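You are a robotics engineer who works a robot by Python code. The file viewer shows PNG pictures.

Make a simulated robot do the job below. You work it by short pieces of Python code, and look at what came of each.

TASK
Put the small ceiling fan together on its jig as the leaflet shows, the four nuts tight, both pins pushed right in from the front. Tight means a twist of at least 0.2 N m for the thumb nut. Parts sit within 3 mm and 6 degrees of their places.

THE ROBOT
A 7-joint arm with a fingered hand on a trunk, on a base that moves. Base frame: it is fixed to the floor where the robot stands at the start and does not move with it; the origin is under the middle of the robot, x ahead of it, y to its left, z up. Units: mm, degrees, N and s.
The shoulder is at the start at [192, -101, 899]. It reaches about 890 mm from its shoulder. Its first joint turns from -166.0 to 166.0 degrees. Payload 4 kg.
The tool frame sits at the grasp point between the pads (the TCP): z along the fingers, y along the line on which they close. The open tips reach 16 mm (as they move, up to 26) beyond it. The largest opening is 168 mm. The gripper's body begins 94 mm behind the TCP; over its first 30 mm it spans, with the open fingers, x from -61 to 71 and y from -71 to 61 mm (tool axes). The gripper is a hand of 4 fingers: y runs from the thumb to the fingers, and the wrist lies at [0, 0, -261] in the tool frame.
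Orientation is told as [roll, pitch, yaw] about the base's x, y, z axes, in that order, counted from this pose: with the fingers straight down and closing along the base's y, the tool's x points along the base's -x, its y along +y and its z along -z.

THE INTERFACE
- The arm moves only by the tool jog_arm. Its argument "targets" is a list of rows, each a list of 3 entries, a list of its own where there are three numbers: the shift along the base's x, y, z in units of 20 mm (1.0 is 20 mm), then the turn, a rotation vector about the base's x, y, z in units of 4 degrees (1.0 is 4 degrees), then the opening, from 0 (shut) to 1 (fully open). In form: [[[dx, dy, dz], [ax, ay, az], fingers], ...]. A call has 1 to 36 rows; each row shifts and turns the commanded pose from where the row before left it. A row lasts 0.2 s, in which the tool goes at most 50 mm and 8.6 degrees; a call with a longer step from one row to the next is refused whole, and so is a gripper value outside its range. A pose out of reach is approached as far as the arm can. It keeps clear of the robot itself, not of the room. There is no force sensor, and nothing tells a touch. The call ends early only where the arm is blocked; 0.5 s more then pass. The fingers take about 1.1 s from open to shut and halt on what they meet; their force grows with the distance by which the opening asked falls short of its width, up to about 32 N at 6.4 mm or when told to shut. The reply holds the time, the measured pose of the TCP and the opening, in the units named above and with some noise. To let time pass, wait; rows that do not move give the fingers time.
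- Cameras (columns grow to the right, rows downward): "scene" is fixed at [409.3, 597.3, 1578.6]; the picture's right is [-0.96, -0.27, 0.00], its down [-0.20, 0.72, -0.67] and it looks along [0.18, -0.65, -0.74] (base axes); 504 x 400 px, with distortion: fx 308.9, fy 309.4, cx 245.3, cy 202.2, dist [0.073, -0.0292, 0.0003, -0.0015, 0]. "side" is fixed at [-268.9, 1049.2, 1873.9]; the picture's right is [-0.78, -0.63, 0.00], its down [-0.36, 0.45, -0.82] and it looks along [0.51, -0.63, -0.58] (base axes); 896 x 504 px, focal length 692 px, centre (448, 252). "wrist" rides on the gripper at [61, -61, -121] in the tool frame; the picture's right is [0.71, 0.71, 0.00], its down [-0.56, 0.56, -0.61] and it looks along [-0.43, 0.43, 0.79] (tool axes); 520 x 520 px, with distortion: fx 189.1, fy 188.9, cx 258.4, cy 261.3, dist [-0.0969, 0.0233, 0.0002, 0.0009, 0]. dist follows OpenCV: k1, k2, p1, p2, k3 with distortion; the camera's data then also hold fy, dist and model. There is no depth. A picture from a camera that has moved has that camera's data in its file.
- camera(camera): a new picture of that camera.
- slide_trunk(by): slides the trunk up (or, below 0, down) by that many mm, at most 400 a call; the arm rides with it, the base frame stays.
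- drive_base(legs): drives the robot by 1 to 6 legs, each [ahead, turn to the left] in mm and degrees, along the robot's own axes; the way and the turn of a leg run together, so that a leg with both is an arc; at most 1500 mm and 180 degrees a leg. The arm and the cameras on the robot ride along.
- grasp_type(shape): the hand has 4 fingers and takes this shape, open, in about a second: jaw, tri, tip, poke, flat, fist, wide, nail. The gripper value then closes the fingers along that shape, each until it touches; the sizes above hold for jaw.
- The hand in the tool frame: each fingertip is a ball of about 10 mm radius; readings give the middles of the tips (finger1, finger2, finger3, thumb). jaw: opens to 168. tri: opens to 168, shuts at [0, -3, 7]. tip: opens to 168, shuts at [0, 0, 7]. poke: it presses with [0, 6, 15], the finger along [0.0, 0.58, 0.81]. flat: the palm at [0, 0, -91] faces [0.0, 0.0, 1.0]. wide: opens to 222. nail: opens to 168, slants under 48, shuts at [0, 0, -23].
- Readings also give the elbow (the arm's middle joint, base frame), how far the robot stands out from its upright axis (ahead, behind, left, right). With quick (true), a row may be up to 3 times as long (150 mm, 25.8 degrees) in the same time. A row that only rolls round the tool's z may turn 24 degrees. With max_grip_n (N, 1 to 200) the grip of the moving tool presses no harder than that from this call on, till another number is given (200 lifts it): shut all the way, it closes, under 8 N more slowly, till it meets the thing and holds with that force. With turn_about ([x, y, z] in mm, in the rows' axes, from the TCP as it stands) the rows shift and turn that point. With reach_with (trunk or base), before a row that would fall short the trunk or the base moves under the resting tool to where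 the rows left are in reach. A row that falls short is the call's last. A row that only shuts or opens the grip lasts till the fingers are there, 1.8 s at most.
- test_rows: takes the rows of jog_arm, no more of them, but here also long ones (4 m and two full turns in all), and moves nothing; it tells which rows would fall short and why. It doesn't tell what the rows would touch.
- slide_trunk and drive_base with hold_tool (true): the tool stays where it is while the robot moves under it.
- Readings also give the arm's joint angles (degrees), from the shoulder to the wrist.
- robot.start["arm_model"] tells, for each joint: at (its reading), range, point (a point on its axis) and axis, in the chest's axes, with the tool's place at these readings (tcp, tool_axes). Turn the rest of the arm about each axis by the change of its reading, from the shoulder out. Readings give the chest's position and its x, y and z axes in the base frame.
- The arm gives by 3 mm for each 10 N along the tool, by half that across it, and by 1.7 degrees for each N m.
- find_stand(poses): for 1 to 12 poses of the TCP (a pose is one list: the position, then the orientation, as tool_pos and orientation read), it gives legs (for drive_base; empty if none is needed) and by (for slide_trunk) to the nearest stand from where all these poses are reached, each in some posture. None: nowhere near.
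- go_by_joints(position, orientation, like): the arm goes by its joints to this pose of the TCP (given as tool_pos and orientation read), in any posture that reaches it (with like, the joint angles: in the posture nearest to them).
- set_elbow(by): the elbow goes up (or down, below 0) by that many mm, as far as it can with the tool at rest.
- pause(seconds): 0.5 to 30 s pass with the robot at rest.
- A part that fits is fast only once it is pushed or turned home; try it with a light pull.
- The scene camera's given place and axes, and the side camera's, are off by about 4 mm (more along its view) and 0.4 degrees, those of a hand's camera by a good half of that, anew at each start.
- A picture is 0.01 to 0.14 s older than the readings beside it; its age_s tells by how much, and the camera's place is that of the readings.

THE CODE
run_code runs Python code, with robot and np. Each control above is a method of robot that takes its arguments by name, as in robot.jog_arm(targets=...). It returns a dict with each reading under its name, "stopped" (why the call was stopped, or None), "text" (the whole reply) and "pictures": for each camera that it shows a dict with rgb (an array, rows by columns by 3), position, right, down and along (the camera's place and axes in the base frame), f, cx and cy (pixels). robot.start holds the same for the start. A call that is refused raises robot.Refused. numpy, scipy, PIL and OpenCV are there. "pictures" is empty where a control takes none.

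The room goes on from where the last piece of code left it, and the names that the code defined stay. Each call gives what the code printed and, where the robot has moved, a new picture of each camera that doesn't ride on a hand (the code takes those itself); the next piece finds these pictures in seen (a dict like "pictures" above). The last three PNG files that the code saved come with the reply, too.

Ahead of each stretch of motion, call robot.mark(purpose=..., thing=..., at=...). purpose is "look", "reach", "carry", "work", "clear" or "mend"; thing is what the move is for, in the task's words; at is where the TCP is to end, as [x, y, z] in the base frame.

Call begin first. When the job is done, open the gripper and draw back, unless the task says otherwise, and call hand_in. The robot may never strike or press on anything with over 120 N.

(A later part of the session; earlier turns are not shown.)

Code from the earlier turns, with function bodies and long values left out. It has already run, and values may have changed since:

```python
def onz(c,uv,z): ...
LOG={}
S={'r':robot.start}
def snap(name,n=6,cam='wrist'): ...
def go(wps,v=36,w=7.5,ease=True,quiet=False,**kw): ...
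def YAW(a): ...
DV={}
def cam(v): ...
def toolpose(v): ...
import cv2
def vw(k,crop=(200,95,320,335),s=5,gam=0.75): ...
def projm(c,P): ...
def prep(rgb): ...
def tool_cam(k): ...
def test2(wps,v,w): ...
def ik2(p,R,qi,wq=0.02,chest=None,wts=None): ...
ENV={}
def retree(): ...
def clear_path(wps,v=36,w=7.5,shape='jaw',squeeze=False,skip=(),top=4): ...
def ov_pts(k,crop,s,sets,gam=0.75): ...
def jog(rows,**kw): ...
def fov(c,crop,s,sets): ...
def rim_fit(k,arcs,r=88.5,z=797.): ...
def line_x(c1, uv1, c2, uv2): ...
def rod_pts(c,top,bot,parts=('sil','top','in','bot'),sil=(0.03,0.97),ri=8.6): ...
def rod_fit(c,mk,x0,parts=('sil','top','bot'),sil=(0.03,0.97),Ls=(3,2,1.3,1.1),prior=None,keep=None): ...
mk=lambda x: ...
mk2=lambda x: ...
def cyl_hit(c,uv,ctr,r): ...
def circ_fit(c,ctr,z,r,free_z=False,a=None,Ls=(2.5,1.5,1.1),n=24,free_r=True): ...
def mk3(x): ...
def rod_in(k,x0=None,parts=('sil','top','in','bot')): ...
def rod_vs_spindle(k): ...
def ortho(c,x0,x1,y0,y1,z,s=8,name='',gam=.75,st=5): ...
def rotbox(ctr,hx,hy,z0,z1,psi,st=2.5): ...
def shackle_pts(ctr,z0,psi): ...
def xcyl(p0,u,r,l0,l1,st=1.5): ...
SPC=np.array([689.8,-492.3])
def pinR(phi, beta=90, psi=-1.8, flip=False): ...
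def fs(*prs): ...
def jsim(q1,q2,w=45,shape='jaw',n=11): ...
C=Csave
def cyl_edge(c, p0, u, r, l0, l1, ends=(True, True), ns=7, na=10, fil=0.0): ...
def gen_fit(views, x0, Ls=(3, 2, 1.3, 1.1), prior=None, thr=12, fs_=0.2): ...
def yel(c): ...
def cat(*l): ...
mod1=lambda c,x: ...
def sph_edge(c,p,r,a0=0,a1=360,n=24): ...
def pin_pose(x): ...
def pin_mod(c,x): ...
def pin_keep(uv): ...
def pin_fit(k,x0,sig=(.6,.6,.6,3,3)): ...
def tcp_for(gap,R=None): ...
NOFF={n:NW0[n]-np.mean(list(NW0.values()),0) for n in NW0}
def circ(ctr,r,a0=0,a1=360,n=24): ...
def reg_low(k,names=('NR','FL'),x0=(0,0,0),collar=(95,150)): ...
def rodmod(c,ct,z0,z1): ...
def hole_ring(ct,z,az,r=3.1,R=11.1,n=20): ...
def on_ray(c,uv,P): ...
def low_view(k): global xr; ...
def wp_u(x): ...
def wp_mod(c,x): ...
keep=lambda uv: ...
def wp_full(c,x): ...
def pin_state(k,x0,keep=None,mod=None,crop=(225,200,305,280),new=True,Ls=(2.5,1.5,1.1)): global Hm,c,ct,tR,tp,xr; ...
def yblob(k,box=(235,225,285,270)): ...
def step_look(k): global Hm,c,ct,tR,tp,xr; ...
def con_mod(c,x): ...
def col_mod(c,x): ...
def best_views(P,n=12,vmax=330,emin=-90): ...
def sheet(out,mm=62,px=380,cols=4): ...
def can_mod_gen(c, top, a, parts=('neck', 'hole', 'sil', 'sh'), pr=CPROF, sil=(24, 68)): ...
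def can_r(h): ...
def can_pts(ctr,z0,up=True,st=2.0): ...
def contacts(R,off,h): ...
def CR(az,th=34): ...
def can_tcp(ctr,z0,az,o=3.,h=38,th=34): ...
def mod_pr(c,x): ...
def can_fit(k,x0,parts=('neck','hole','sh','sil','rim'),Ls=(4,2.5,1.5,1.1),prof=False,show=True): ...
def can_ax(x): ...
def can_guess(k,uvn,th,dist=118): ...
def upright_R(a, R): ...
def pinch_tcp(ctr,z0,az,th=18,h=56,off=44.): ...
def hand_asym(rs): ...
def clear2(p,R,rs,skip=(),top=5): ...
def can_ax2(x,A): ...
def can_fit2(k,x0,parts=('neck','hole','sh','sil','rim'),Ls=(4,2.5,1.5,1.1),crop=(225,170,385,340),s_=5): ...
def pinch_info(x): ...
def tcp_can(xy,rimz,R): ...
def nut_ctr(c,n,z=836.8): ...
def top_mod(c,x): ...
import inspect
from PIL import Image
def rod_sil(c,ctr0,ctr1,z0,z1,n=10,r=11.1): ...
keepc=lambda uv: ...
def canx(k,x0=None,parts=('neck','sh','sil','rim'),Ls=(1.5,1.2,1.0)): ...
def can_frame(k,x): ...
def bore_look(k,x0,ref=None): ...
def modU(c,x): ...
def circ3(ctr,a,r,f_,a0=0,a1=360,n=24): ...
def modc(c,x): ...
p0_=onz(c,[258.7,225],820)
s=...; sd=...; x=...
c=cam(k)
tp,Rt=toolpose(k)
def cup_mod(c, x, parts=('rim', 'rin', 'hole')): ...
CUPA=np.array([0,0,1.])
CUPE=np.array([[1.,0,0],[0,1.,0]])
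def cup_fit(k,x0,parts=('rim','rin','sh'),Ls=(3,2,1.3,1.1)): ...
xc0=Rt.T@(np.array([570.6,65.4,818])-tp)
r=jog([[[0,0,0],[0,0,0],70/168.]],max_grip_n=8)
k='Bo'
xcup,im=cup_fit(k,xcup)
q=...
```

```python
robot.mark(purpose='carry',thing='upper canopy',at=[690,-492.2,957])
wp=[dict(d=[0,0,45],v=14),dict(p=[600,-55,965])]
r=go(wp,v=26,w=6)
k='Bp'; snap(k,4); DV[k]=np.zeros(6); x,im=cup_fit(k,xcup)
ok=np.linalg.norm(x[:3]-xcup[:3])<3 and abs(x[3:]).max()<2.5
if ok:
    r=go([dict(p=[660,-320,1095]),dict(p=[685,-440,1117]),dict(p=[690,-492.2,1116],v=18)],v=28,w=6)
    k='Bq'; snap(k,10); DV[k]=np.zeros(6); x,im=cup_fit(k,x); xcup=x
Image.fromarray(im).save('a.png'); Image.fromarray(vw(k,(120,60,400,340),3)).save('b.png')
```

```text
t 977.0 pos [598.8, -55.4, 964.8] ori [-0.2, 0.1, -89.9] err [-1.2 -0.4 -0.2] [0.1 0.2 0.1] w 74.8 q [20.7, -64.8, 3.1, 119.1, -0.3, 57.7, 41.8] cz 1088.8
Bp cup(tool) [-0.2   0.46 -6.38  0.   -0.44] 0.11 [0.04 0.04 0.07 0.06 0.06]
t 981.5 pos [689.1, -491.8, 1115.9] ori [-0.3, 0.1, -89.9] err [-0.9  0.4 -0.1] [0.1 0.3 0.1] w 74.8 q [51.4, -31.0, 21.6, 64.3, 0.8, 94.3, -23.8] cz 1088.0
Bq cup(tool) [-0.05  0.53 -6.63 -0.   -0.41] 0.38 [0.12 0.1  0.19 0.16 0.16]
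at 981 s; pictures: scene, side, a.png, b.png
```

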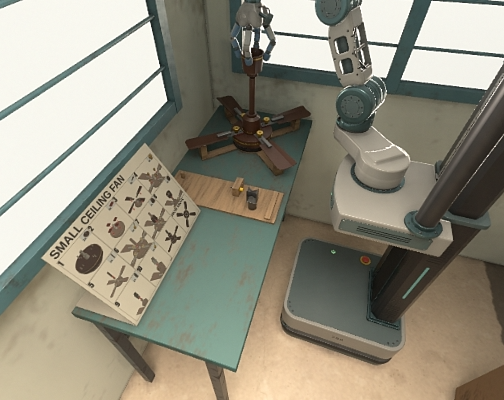

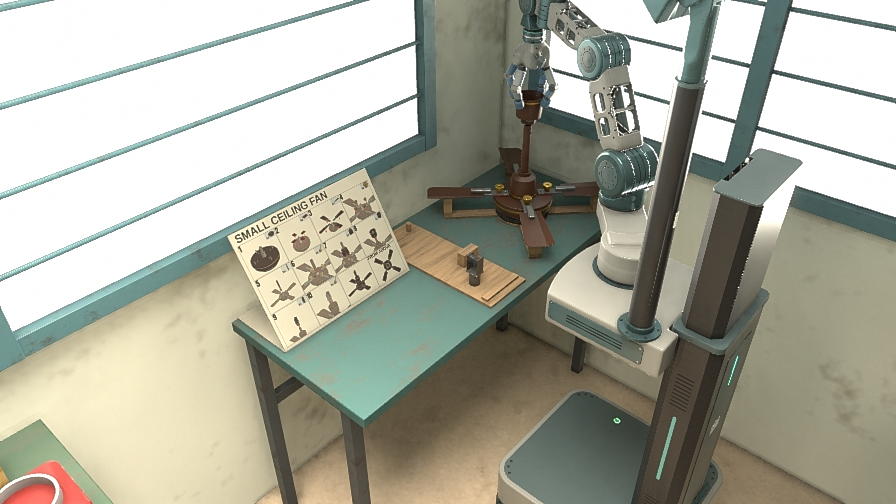

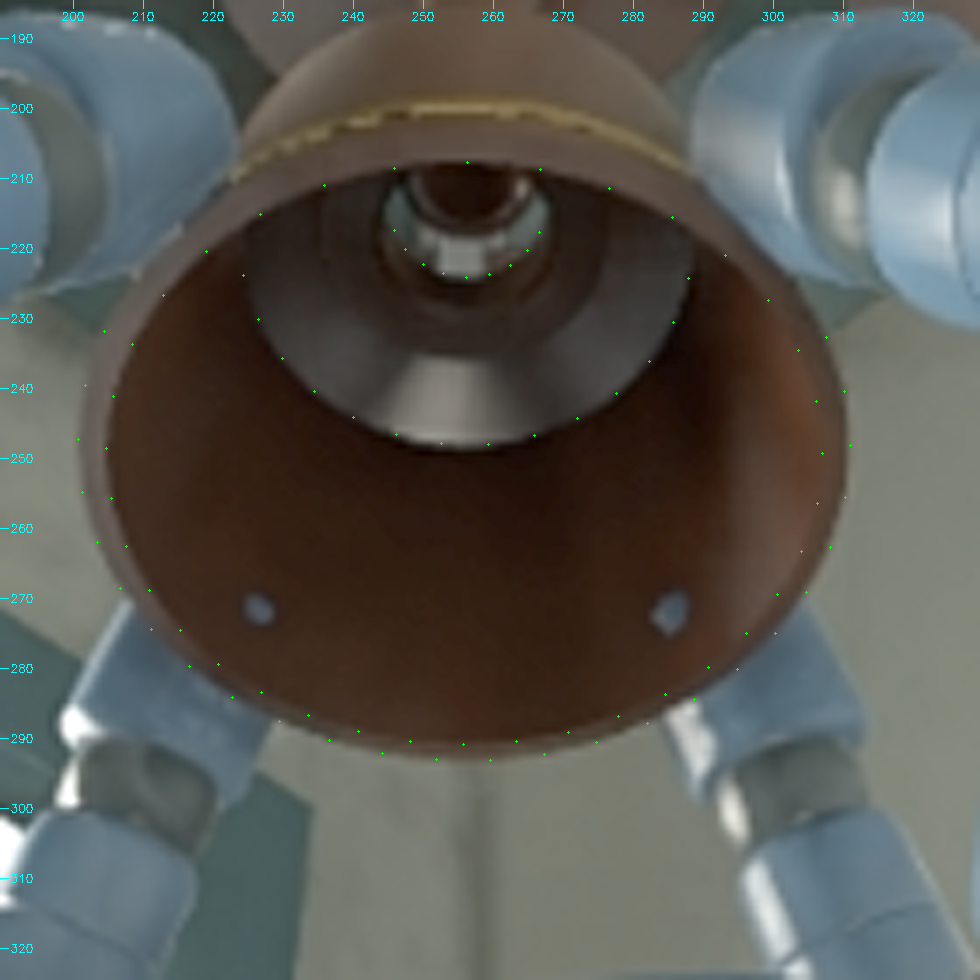

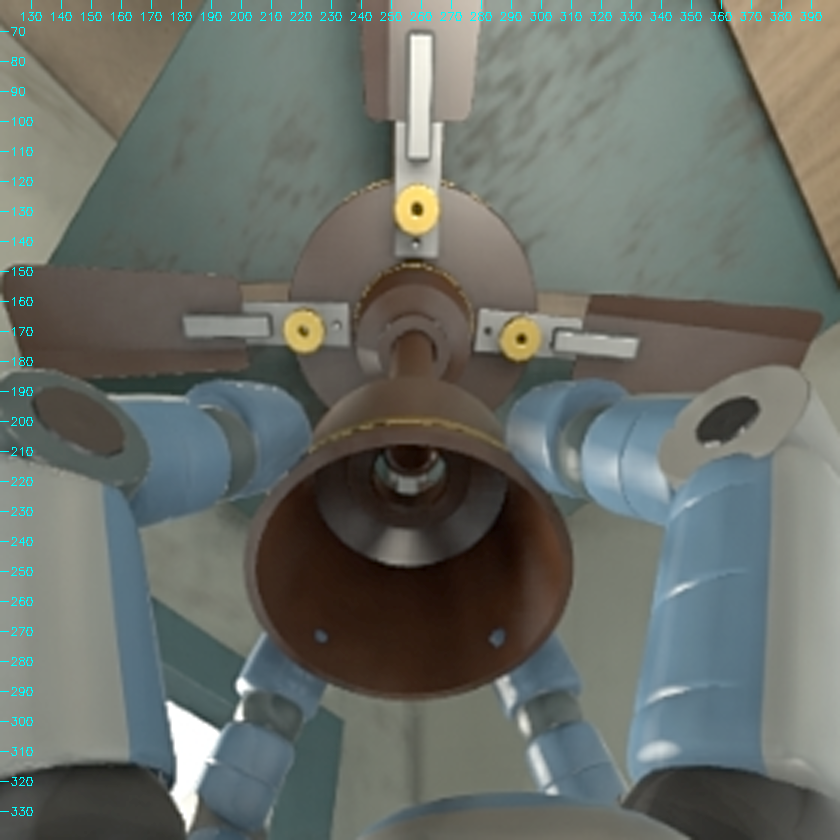

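```python
def cup_look(k,zt=1034.2):
    c=cam(k); tp,Rt=toolpose(k); x=xcup
    a=CUPA+np.tan(np.radians(x[3]))*CUPE[0]+np.tan(np.radians(x[4]))*CUPE[1]; a/=np.linalg.norm(a)
    nb=tp+Rt@(x[:3]+76*a); f=c['position']-nb
    m=lambda c,y: circ3(np.r_[y[:2],zt],np.array([0,0,1.]),8.6,f,95,265,14)
    y,s,sd=gen_fit([(c,prep(c['rgb']),m,None)],nb[:2],Ls=(2,1.4,1.0))
    nn=[onz(c,nut_ctr(c,n),836.8)[:2]-NOFF[n] for n in('NL','NR','FL')]
    print('bore bottom',nb,'rod top',y,s,'delta',y-nb[:2],'nuts',np.mean(nn,0))
    P=np.vstack([m(c,y)[0],circ3(np.r_[y,zt],np.array([0,0,1.]),11.1,f,95,265,14)[0]]); Q=circ3(nb-[0,0,-1],np.array([0,0,1.]),12,f,95,265,14)[0]
    Image.fromarray(fov(c,(236,200,276,236),22,[(P,(0,255,0)),(Q,(255,0,0))])).save('a.png'); return y-nb[:2],nb
d,nb=cup_look('Bq')
```

```text
bore bottom [ 690.63 -492.34 1047.28] rod top [ 693.02 -495.33] 0.59 delta [ 2.39 -2.99] nuts [ 691.33 -492.84]
at 981 s; pictures: a.png
```

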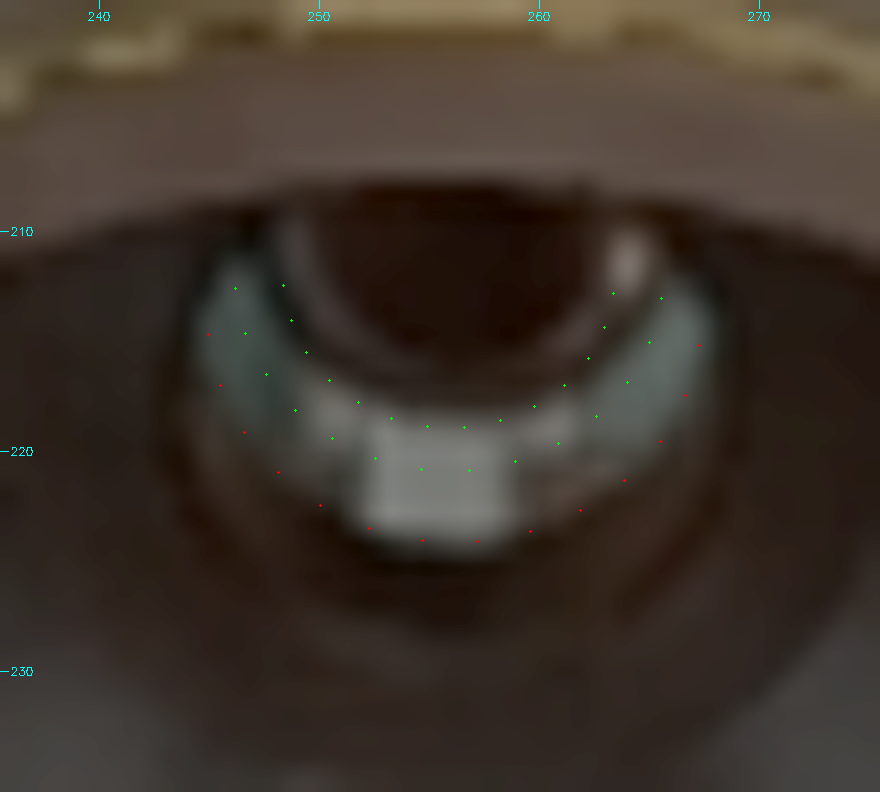

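```python
def cup_look(k,zt=1033.8):
    c=cam(k); tp,Rt=toolpose(k); x=xcup
    a=CUPA+np.tan(np.radians(x[3]))*CUPE[0]+np.tan(np.radians(x[4]))*CUPE[1]; a/=np.linalg.norm(a)
    nb=tp+Rt@(x[:3]+76*a); f=c['position']-nb
    m=lambda c,y: circ3(np.r_[y[:2],zt],np.array([0,0,1.]),11.0,f,110,250,14)
    y,s,sd=gen_fit([(c,prep(c['rgb']),m,None)],nb[:2],Ls=(1.5,1.2,1.0))
    nn=[onz(c,nut_ctr(c,n),836.8)[:2]-NOFF[n] for n in('NL','NR','FL')]
    print('bore bottom',nb,'rod top',y,s,'delta',y-nb[:2],'nuts',np.mean(nn,0))
    P=np.vstack([m(c,y)[0],circ3(np.r_[y,zt+.5],np.array([0,0,1.]),8.6,f,95,265,14)[0]]); Q=circ3(nb-[0,0,-1],np.array([0,0,1.]),12,f,95,265,14)[0]
    Image.fromarray(fov(c,(236,200,276,236),22,[(P,(0,255,0)),(Q,(255,0,0))])).save('a.png'); return y-nb[:2],nb
d,nb=cup_look('Bq')
```

```text
bore bottom [ 690.63 -492.34 1047.28] rod top [ 691.72 -493.16] 0.28 delta [ 1.09 -0.82] nuts [ 691.33 -492.84]
at 981 s; pictures: a.png
```

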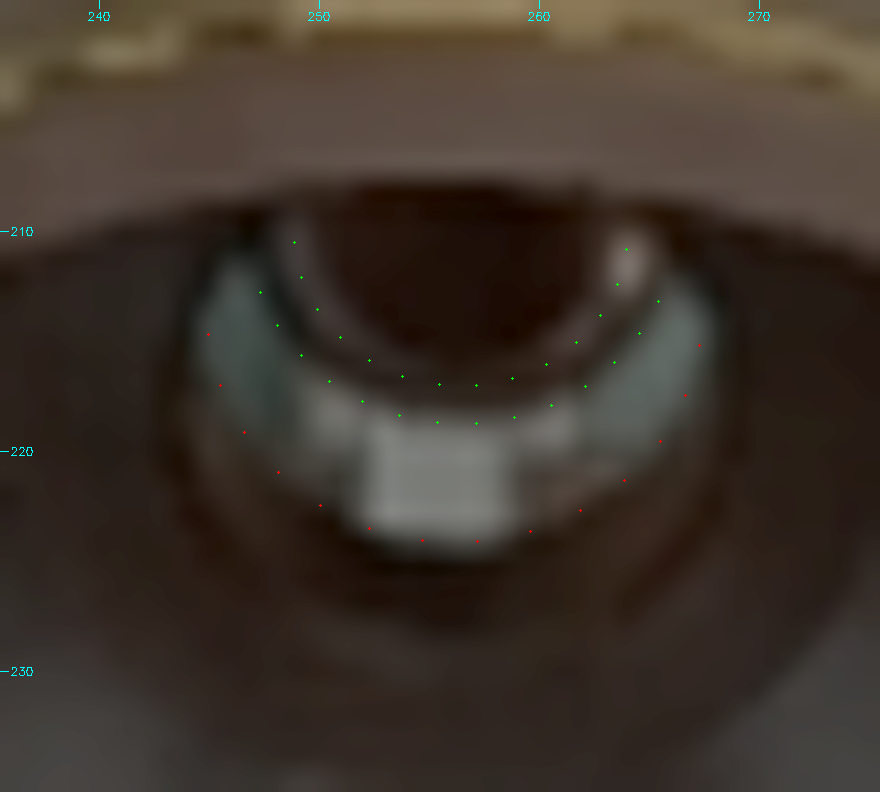

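```python
r=go(dict(d=[0.9,-0.6,-10]),v=6,ease=False)
k='Br'; snap(k,10); DV[k]=np.zeros(6); x,im=cup_fit(k,xcup); d,nb=cup_look(k)
```

```text
t 982.1 pos [689.3, -491.8, 1106.7] ori [-0.3, 0.1, -89.9] err [-1.6  1.   0.7] [0.1 0.3 0.1] w 74.8 q [51.9, -31.6, 21.4, 66.4, 0.6, 92.4, -23.5] cz 1088.0
Br cup(tool) [-0.1   0.53 -6.57  0.02 -0.38] 0.37 [0.11 0.09 0.18 0.15 0.16]
bore bottom [ 689.06 -493.05 1037.89] rod top [ 689.73 -493.26] 0.1 delta [ 0.67 -0.21] nuts [ 689.64 -493.22]
at 982 s; pictures: scene, side, a.png
```

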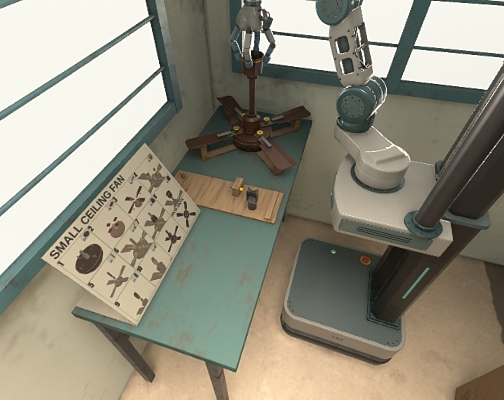

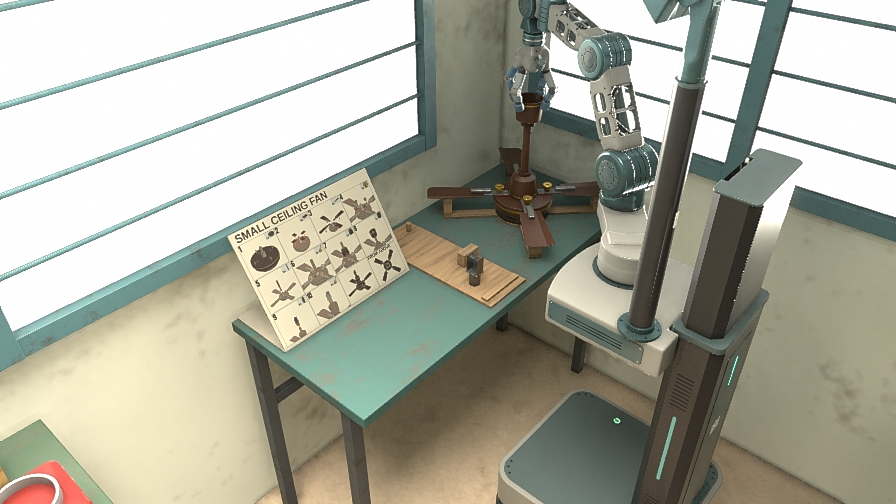

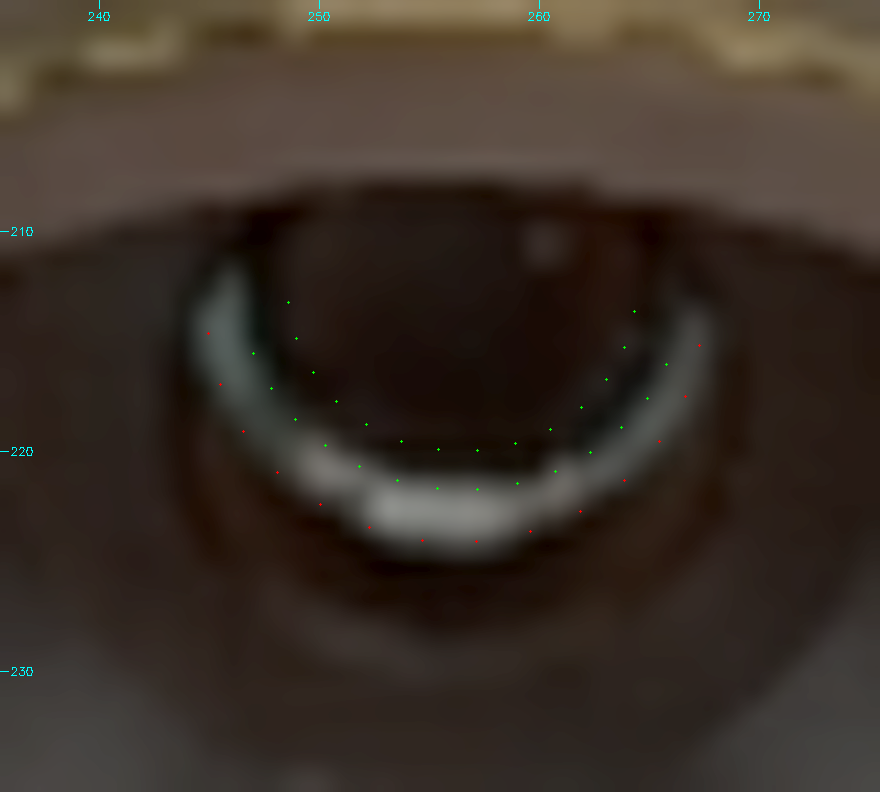

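```python
r=go([dict(d=[0.5,-0.1,-2],n=1),dict(d=[0,0,-9])],v=4.5,ease=False)
k='Bs'; snap(k,8); DV[k]=np.zeros(6); x,im=cup_fit(k,xcup); Image.fromarray(im).save('a.png'); print(toolpose(k)[0])
```

```text
t 983.1 pos [691.2, -492.4, 1095.7] ori [-0.2, 0.1, -89.9] err [-0.2  0.5  0.7] [0.1 0.2 0.1] w 74.8 q [52.4, -32.4, 21.5, 68.4, 1.2, 90.2, -23.9] cz 1088.0
Bs cup(tool) [-0.07  0.55 -6.57  0.05 -0.43] 0.33 [0.1  0.09 0.16 0.14 0.14]
[ 691.08 -493.76 1095.47]
at 983 s; pictures: scene, side, a.png
```

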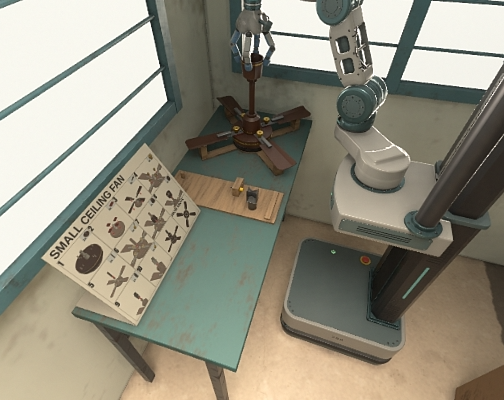

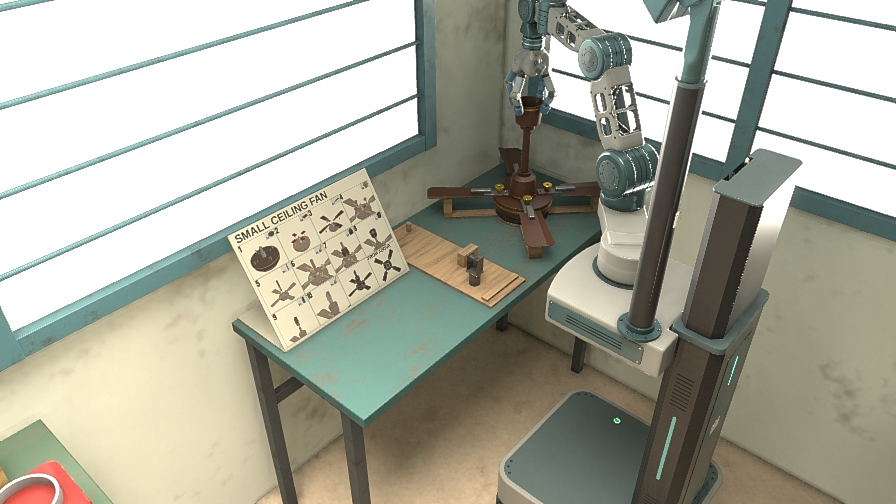

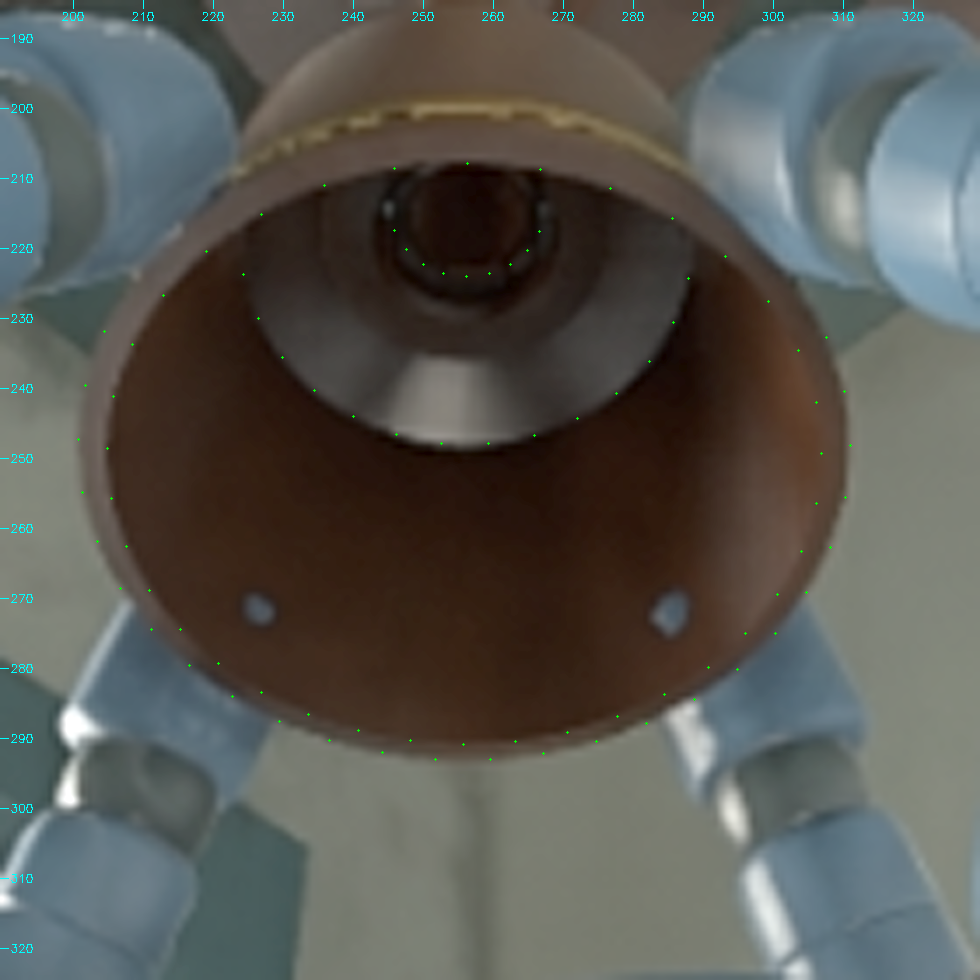

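```python
r=go([dict(d=[-0.2,0,-16],v=10),dict(p=[690.3,-492.8,964],v=18)],v=18)
k='Bt'; snap(k,10); DV[k]=np.zeros(6); x,im=cup_fit(k,xcup,parts=('rim','rin')); print(toolpose(k)[0])
Image.fromarray(vw(k,(180,150,340,345),6,0.6)).save('a.png')
```

```text
t 985.2 pos [690.9, -492.8, 963.3] ori [-0.2, 0.1, -89.9] err [ 0.6  0.  -0.7] [0.1 0.2 0.1] w 74.5 q [57.7, -39.0, 26.0, 88.3, -0.1, 65.8, -21.1] cz 1088.7
Bt cup(tool) [-0.13  0.57 -6.54  0.08 -0.17] 0.32 [0.1  0.11 0.19 0.28 0.28]
[ 689.31 -492.71  963.46]
at 985 s; pictures: scene, side, a.png
```

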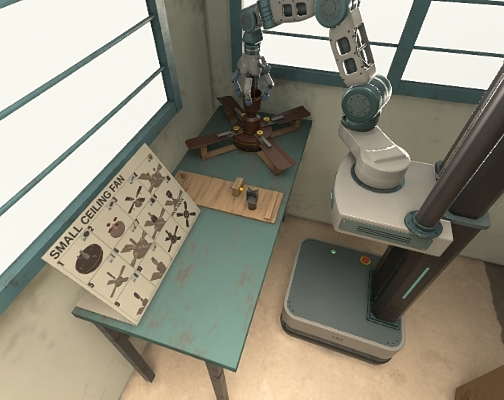

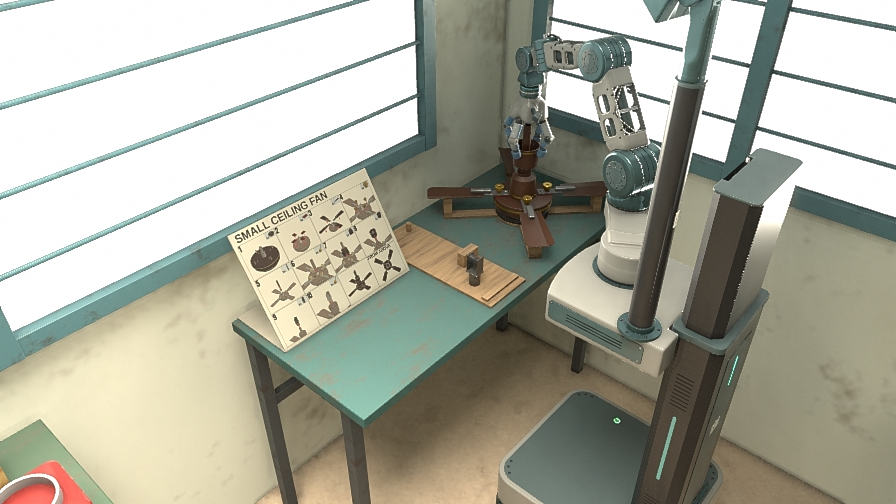

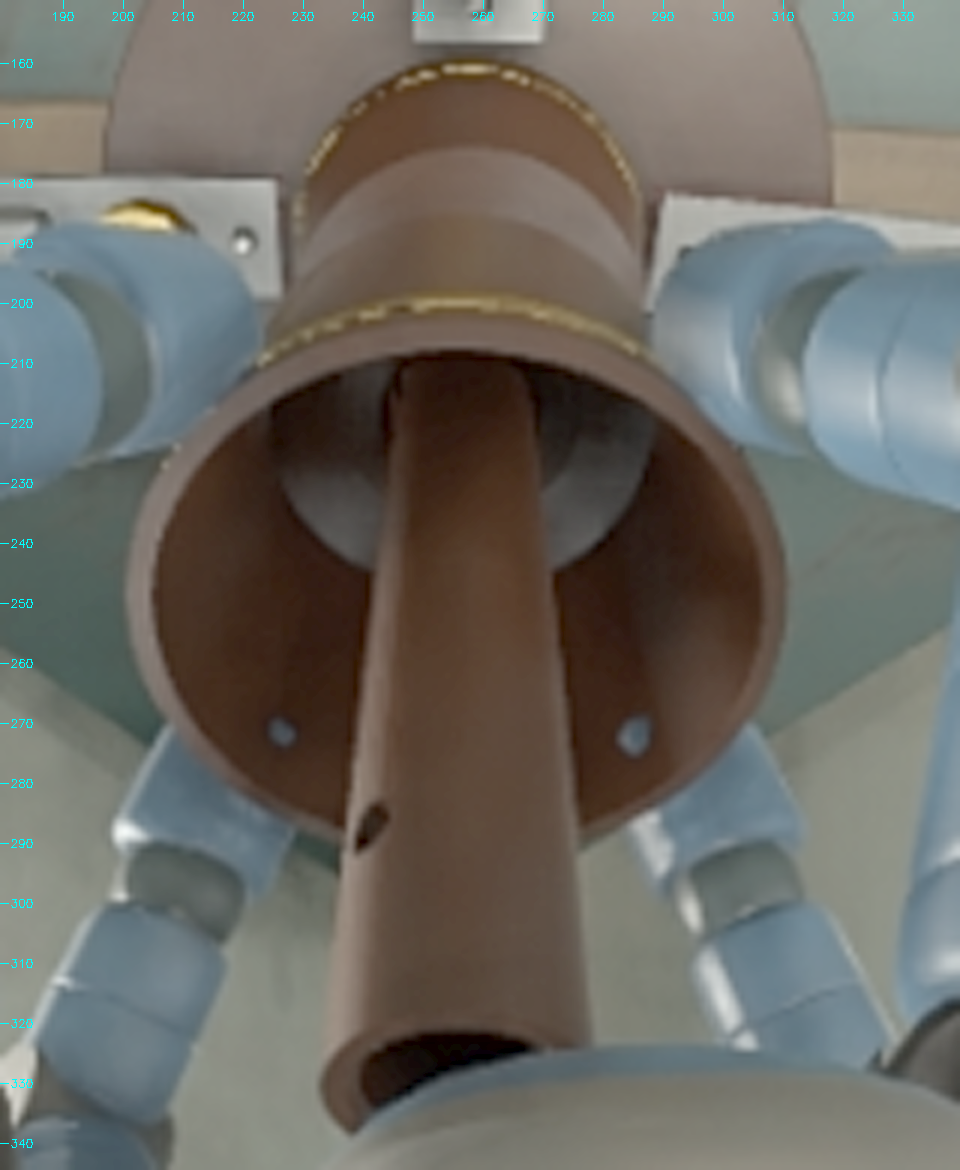

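```python
def hole_on(ctr,r,z,az,rh,n=20):
    t=np.linspace(0,2*np.pi,n,endpoint=False); u=np.array([np.cos(np.radians(az)),np.sin(np.radians(az)),0]); e=np.array([-u[1],u[0],0])
    f=lambda t:np.r_[ctr,z]+np.outer(rh*np.cos(t),e)+np.outer(rh*np.sin(t),[0,0,1])+np.outer(np.sqrt(r*r-(rh*np.cos(t))**2),u)
    T=f(t+.01)-f(t); return f(t),T/np.linalg.norm(T,axis=1)[:,None]
def top_fit(k,x0,keep=None,rr=11.0):
    c=cam(k)
    def m(c,x):
        f=c['position']-np.r_[x[:2],0]
        return cat(rod_sil(c,x[:2],x[:2],975,1028,12,rr),circ3(np.r_[x[:2],x[2]],np.array([0,0,1.]),x[6],f,-80,20,10),hole_on(x[:2],rr,x[3],x[4],x[5]))
    x,s,sd=gen_fit([(c,prep(c['rgb']),m,keep)],x0,Ls=(3,2,1.4,1.1)); print(k,x,s,sd); return x,m(c,x)[0]
r=go(dict(d=[0,0,-8.5]),v=5,ease=False)
k='Bu'; snap(k,10); DV[k]=np.zeros(6); x,im=cup_fit(k,xcup,parts=('rim','rin')); print(toolpose(k)[0])
c=cam('Bt'); h=cyl_hit(c,np.array([241.5,287.5]),np.array([689.3,-492.7]),11.0); print(h)
xh,P=top_fit('Bt',[689.3,-492.7,1034,1009,182,3.1,8.6])
Image.fromarray(ov_pts('Bt',(225,265,290,345),12,[(P,(0,255,0))],0.6)).save('a.png')
```

```text
t 985.9 pos [690.5, -491.5, 957.8] ori [-0.1, 0.1, -89.9] err [0.2 1.3 2.3] [0.1 0.1 0.1] w 74.5 q [57.7, -39.2, 26.4, 89.0, -0.2, 64.5, -21.0] cz 1088.8
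Bu cup(tool) [-0.14  0.58 -6.86 -0.03 -0.19] 0.25 [0.07 0.08 0.14 0.21 0.2 ]
[ 689.97 -492.39  957.88]
(np.float64(175.33789110783977), np.float64(1011.1313367165753))
code487:4: RuntimeWarning: invalid value encountered in sqrt
  f=lambda t:np.r_[ctr,z]+np.outer(rh*np.cos(t),e)+np.outer(rh*np.sin(t),[0,0,1])+np.outer(np.sqrt(r*r-(rh*np.cos(t))**2),u)
Bt [ 686.96 -488.83 1034.3  1012.38  192.31    0.86    6.38] 0.41 [0.35 0.4  0.43 0.66 1.76 0.15 0.34]
at 986 s; pictures: scene, side, a.png
```

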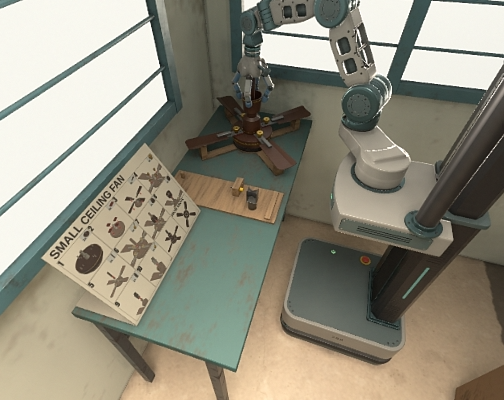

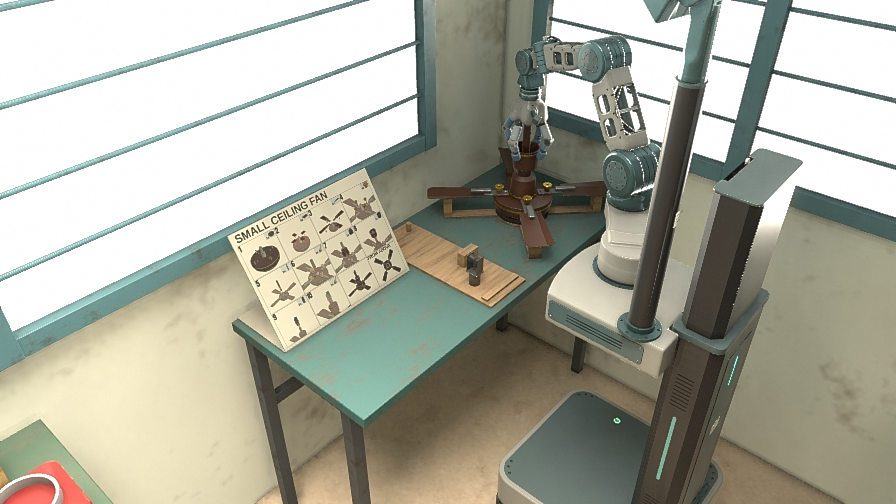

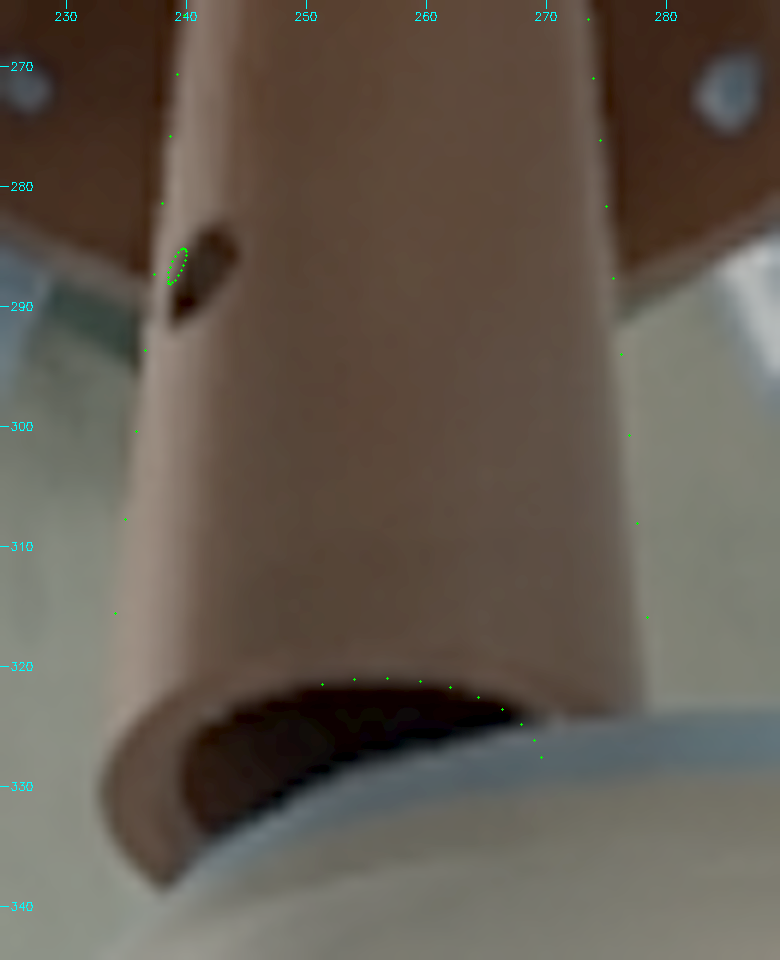

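```python
ims=[]
for k in ['Bt','Bu']:
    c=cam(k); tp,Rt=toolpose(k); o=(tp+Rt@np.array([-0.1,0.55,-50]))[:2]; f=c['position'][:2]-o; f/=np.linalg.norm(f); e=np.array([-f[1],f[0]])
    m1=lambda c,x: rod_sil(c,o+x[0]*e,o+x[0]*e,990,1025,12,x[1])
    x1,s,sd=gen_fit([(c,prep(c['rgb']),m1,lambda uv:(uv[:,1]<321).astype(float))],[0,11.1],Ls=(2,1.3,1.0)); ctr=o+x1[0]*e
    g=cv2.cvtColor(c['rgb'],cv2.COLOR_RGB2GRAY).astype(float)
    uv0=projm(c,np.r_[ctr+11*np.array([-1,0.05]),1011])[0]
    m2=lambda c,x: hole_ring(ctr,x[0],x[1],x[2],x1[1])
    x2,s2,sd2=gen_fit([(c,prep(c['rgb']),m2,None)],[1011,176,2.6],Ls=(1.6,1.2,1.0))
    m3=lambda c,x: cat(circ3(np.r_[ctr,x[0]],np.array([0,0,1.]),x[1],np.r_[f,0],-25,100,12))
    x3,s3,_=gen_fit([(c,prep(c['rgb']),m3,lambda uv:(uv[:,1]<323+np.clip(268-uv[:,0],0,99)*0.38).astype(float))],[1034.3,8.0],Ls=(3,2,1.2))
    print(k,'ctr',ctr,'r',x1[1],'hole z,az,r',x2,s2,sd2,'top z, rin',x3,s3)
    ims.append(ov_pts(k,(225,270,290,345),11,[(m1(c,x1)[0],(255,0,0)),(m2(c,x2)[0],(0,255,0)),(m3(c,x3)[0],(0,255,255))],0.6))
Image.fromarray(np.hstack(ims)).save('a.png')
```

```text
Bt ctr [ 690.29 -492.35] r 11.551033442896625 hole z,az,r [1009.96  182.66    2.65] 0.18 [0.07 0.34 0.05] top z, rin [1032.18    8.24] 0.22
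Bu ctr [ 690.4  -492.46] r 11.436368305327028 hole z,az,r [1011.05  182.37    2.68] 0.14 [0.05 0.25 0.04] top z, rin [1034.3    8. ] 0.0
at 986 s; pictures: a.png
```

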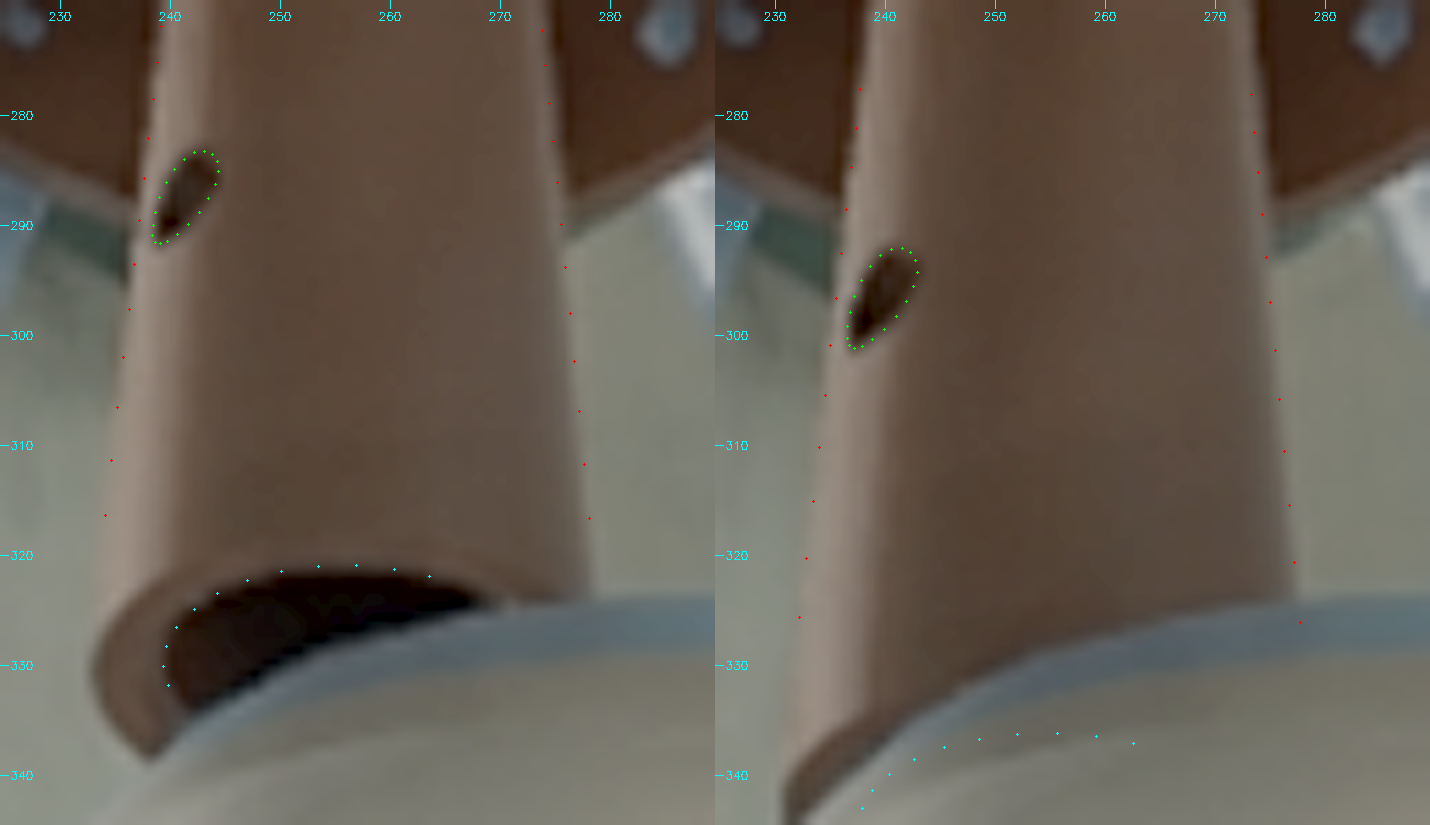

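```python
ENV['canU']=can_pts(SPC,885.5,False); retree()
robot.mark(purpose='clear',thing='upper canopy',at=[690.2,-492.4,992])
wp1=[dict(g=96,n=2),dict(p=[690.2,-492.4,994],R=YAW(-66),g=100)]
wp2=[dict(p=[690.2,-492.4,1026],R=YAW(-45),g=46)]
print(clear_path(wp1+wp2,20,7.5,top=4))
r=go(wp1,v=20,w=8,ease=False)
robot.mark(purpose='reach',thing='downrod',at=[690.2,-492.4,1026])
r=go(wp2,v=14,w=8,ease=False)
k='Bv'; snap(k,12); DV[k]=np.zeros(6); print(toolpose(k)[0])
Image.fromarray(vw(k,(170,110,350,310),5,0.6)).save('a.png')
```

```text
(9, [(-3.0, 'canU', 'th', 0), (11.4, 'rod', 'f1', 8), (53.6, 'canL', 'f1', 0), (73.3, 'spindle', 'f3', 0)])
t 988.2 pos [689.0, -491.4, 993.3] ori [0.1, 0.0, -66.0] err [-1.2  1.  -0.7] [ 0.04 -0.09 -0.  ] w 99.6 q [58.5, -40.3, 24.2, 84.8, -0.2, 70.9, -44.7] cz 1088.7
t 989.3 pos [689.5, -490.5, 1025.5] ori [0.2, 0.0, -44.9] err [-0.7  1.9 -0.5] [ 0.14 -0.14  0.1 ] w 47.3 q [58.8, -40.5, 23.2, 80.1, -0.6, 76.6, -65.4] cz 1088.7
[ 689.32 -490.9  1025.37]
at 989 s; pictures: scene, side, a.png
```

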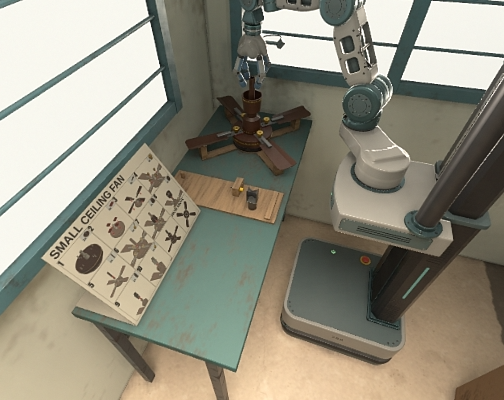

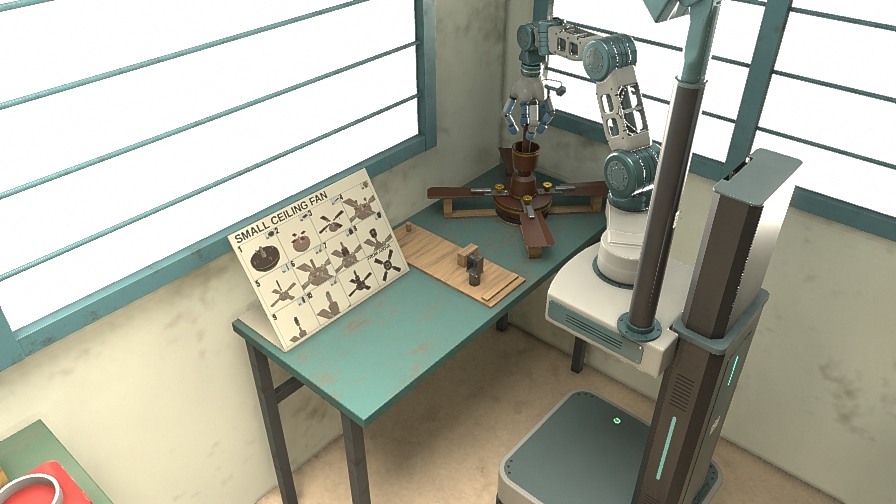

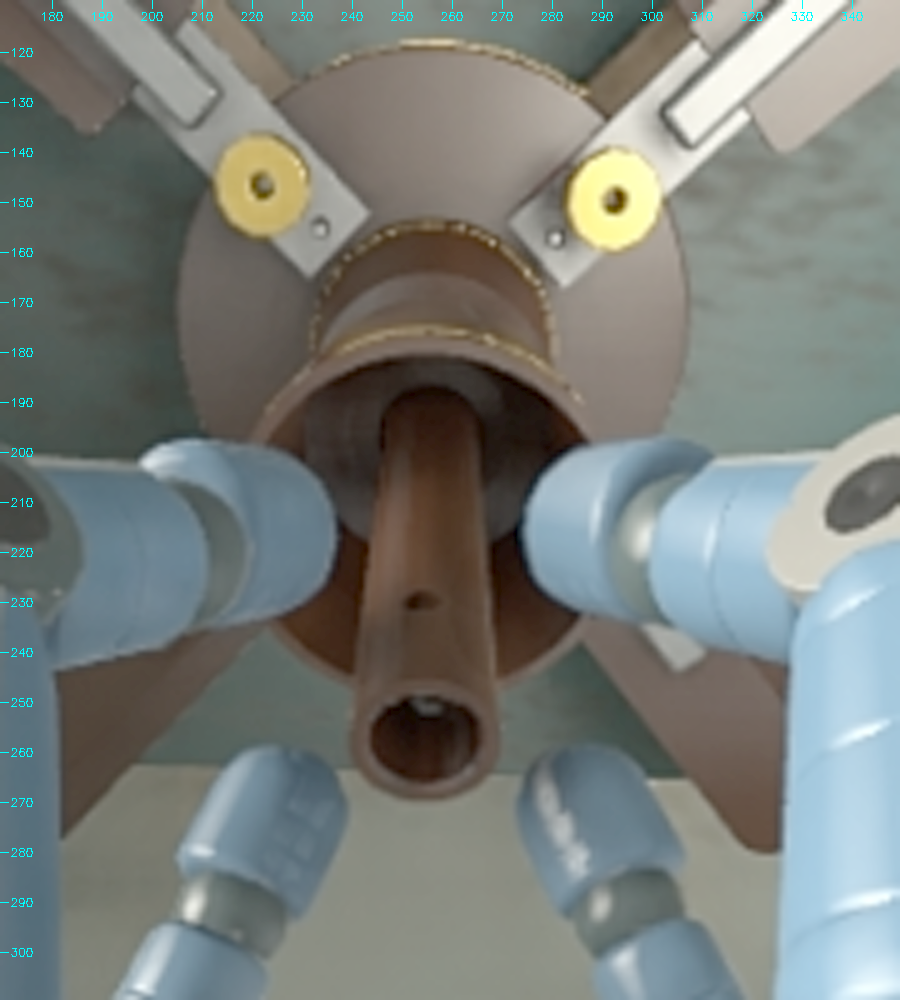

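```python
def rod_dir(k,x0=None,back=True,show=True,crop=(232,218,280,275)):
    c=cam(k); img=prep(c['rgb']); Z=np.array([0,0,1.])
    def m0(c,x):
        f=c['position']-np.r_[x[:2],0]; return cat(circ3(x[:3],Z,x[3],f,0,360,24),circ3(x[:3],Z,11.1,f,85,275,14),rod_sil(c,x[:2],x[:2],995,1028,8,11.1))
    x0=np.array([690,-492.3,1033.5,8.2]) if x0 is None else x0
    x,s,sd=gen_fit([(c,img,m0,None)],x0,Ls=(2.5,1.5,1.1),prior=(np.array([690,-492.3,1033.5,8.2]),np.array([50,50,.3,5])))
    m1=lambda c,y: hole_ring(x[:2],y[0],y[1],y[2],11.1)
    y,s1,sd1=gen_fit([(c,img,m1,None)],[x[2]-23,181,2.7],Ls=(2,1.4,1.0))
    def m2(c,w):
        P,T=hole_ring(x[:2],y[0]+w[1],w[0],y[2],x[3],n=24); m=P[:,2]>y[0]+w[1]-0.6; return P[m],T[m]
    w,s2,sd2=gen_fit([(c,img,m2,None)],[y[1]-180,0],Ls=(2,1.4,1.0))
    a=onz(c,nut_ctr(c,'NL'),836.8); b=onz(c,nut_ctr(c,'NR'),836.8); rot=np.degrees(np.arctan2(*(a-b)[[1,0]]))-90
    print(k,'top',x,s,'front hole z,az,r',y,s1,'back az',w,s2,'mean dir %.2f'%(((y[1]-180)*11.1+w[0]*x[3])/(11.1+x[3])),'rotor %.2f'%rot,'nuts',(a[:2]-NOFF['NL']+b[:2]-NOFF['NR'])/2,'tool',toolpose(k)[0])
    if show: Image.fromarray(ov_pts(k,crop,17,[(m0(c,x)[0],(255,0,0)),(m1(c,y)[0],(0,255,0)),(m2(c,w)[0],(0,255,255))],0.6)).save('a.png')
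    return x,y,w
xt,yh,wb=rod_dir('Bv')
```

```text
Bv top [ 686.45 -491.51 1038.39    7.87] 0.25 front hole z,az,r [1017.44  183.12    2.82] 0.1 back az [5.53 0.47] 0.28 mean dir 4.12 rotor -2.11 nuts [ 691.05 -491.39] tool [ 689.32 -490.9  1025.37]
at 989 s; pictures: a.png
```

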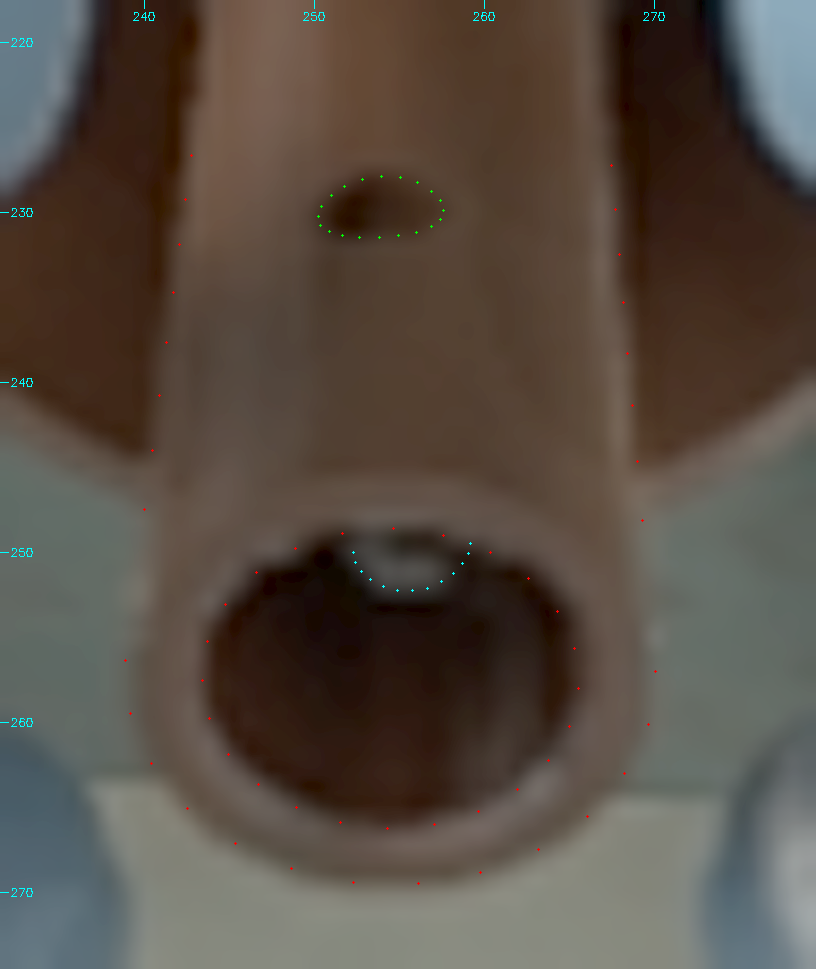

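```python
RRO2=11.5
src=inspect.getsource(rod_dir).replace('11.1','RRO2').replace('np.array([50,50,.3,5])','np.array([50,50,.05,5])'); exec(src)
xt,yh,wb=rod_dir('Bv')
tp=toolpose('Bv')[0]; d=xt[:2]-tp[:2]; print('offset',d)
```

```text
Bv top [ 690.16 -491.6  1033.52    8.22] 0.31 front hole z,az,r [1011.39  183.23    2.94] 0.1 back az [5.34 0.65] 0.26 mean dir 4.11 rotor -2.11 nuts [ 691.05 -491.39] tool [ 689.32 -490.9  1025.37]
offset [ 0.84 -0.7 ]
at 989 s; pictures: a.png
```

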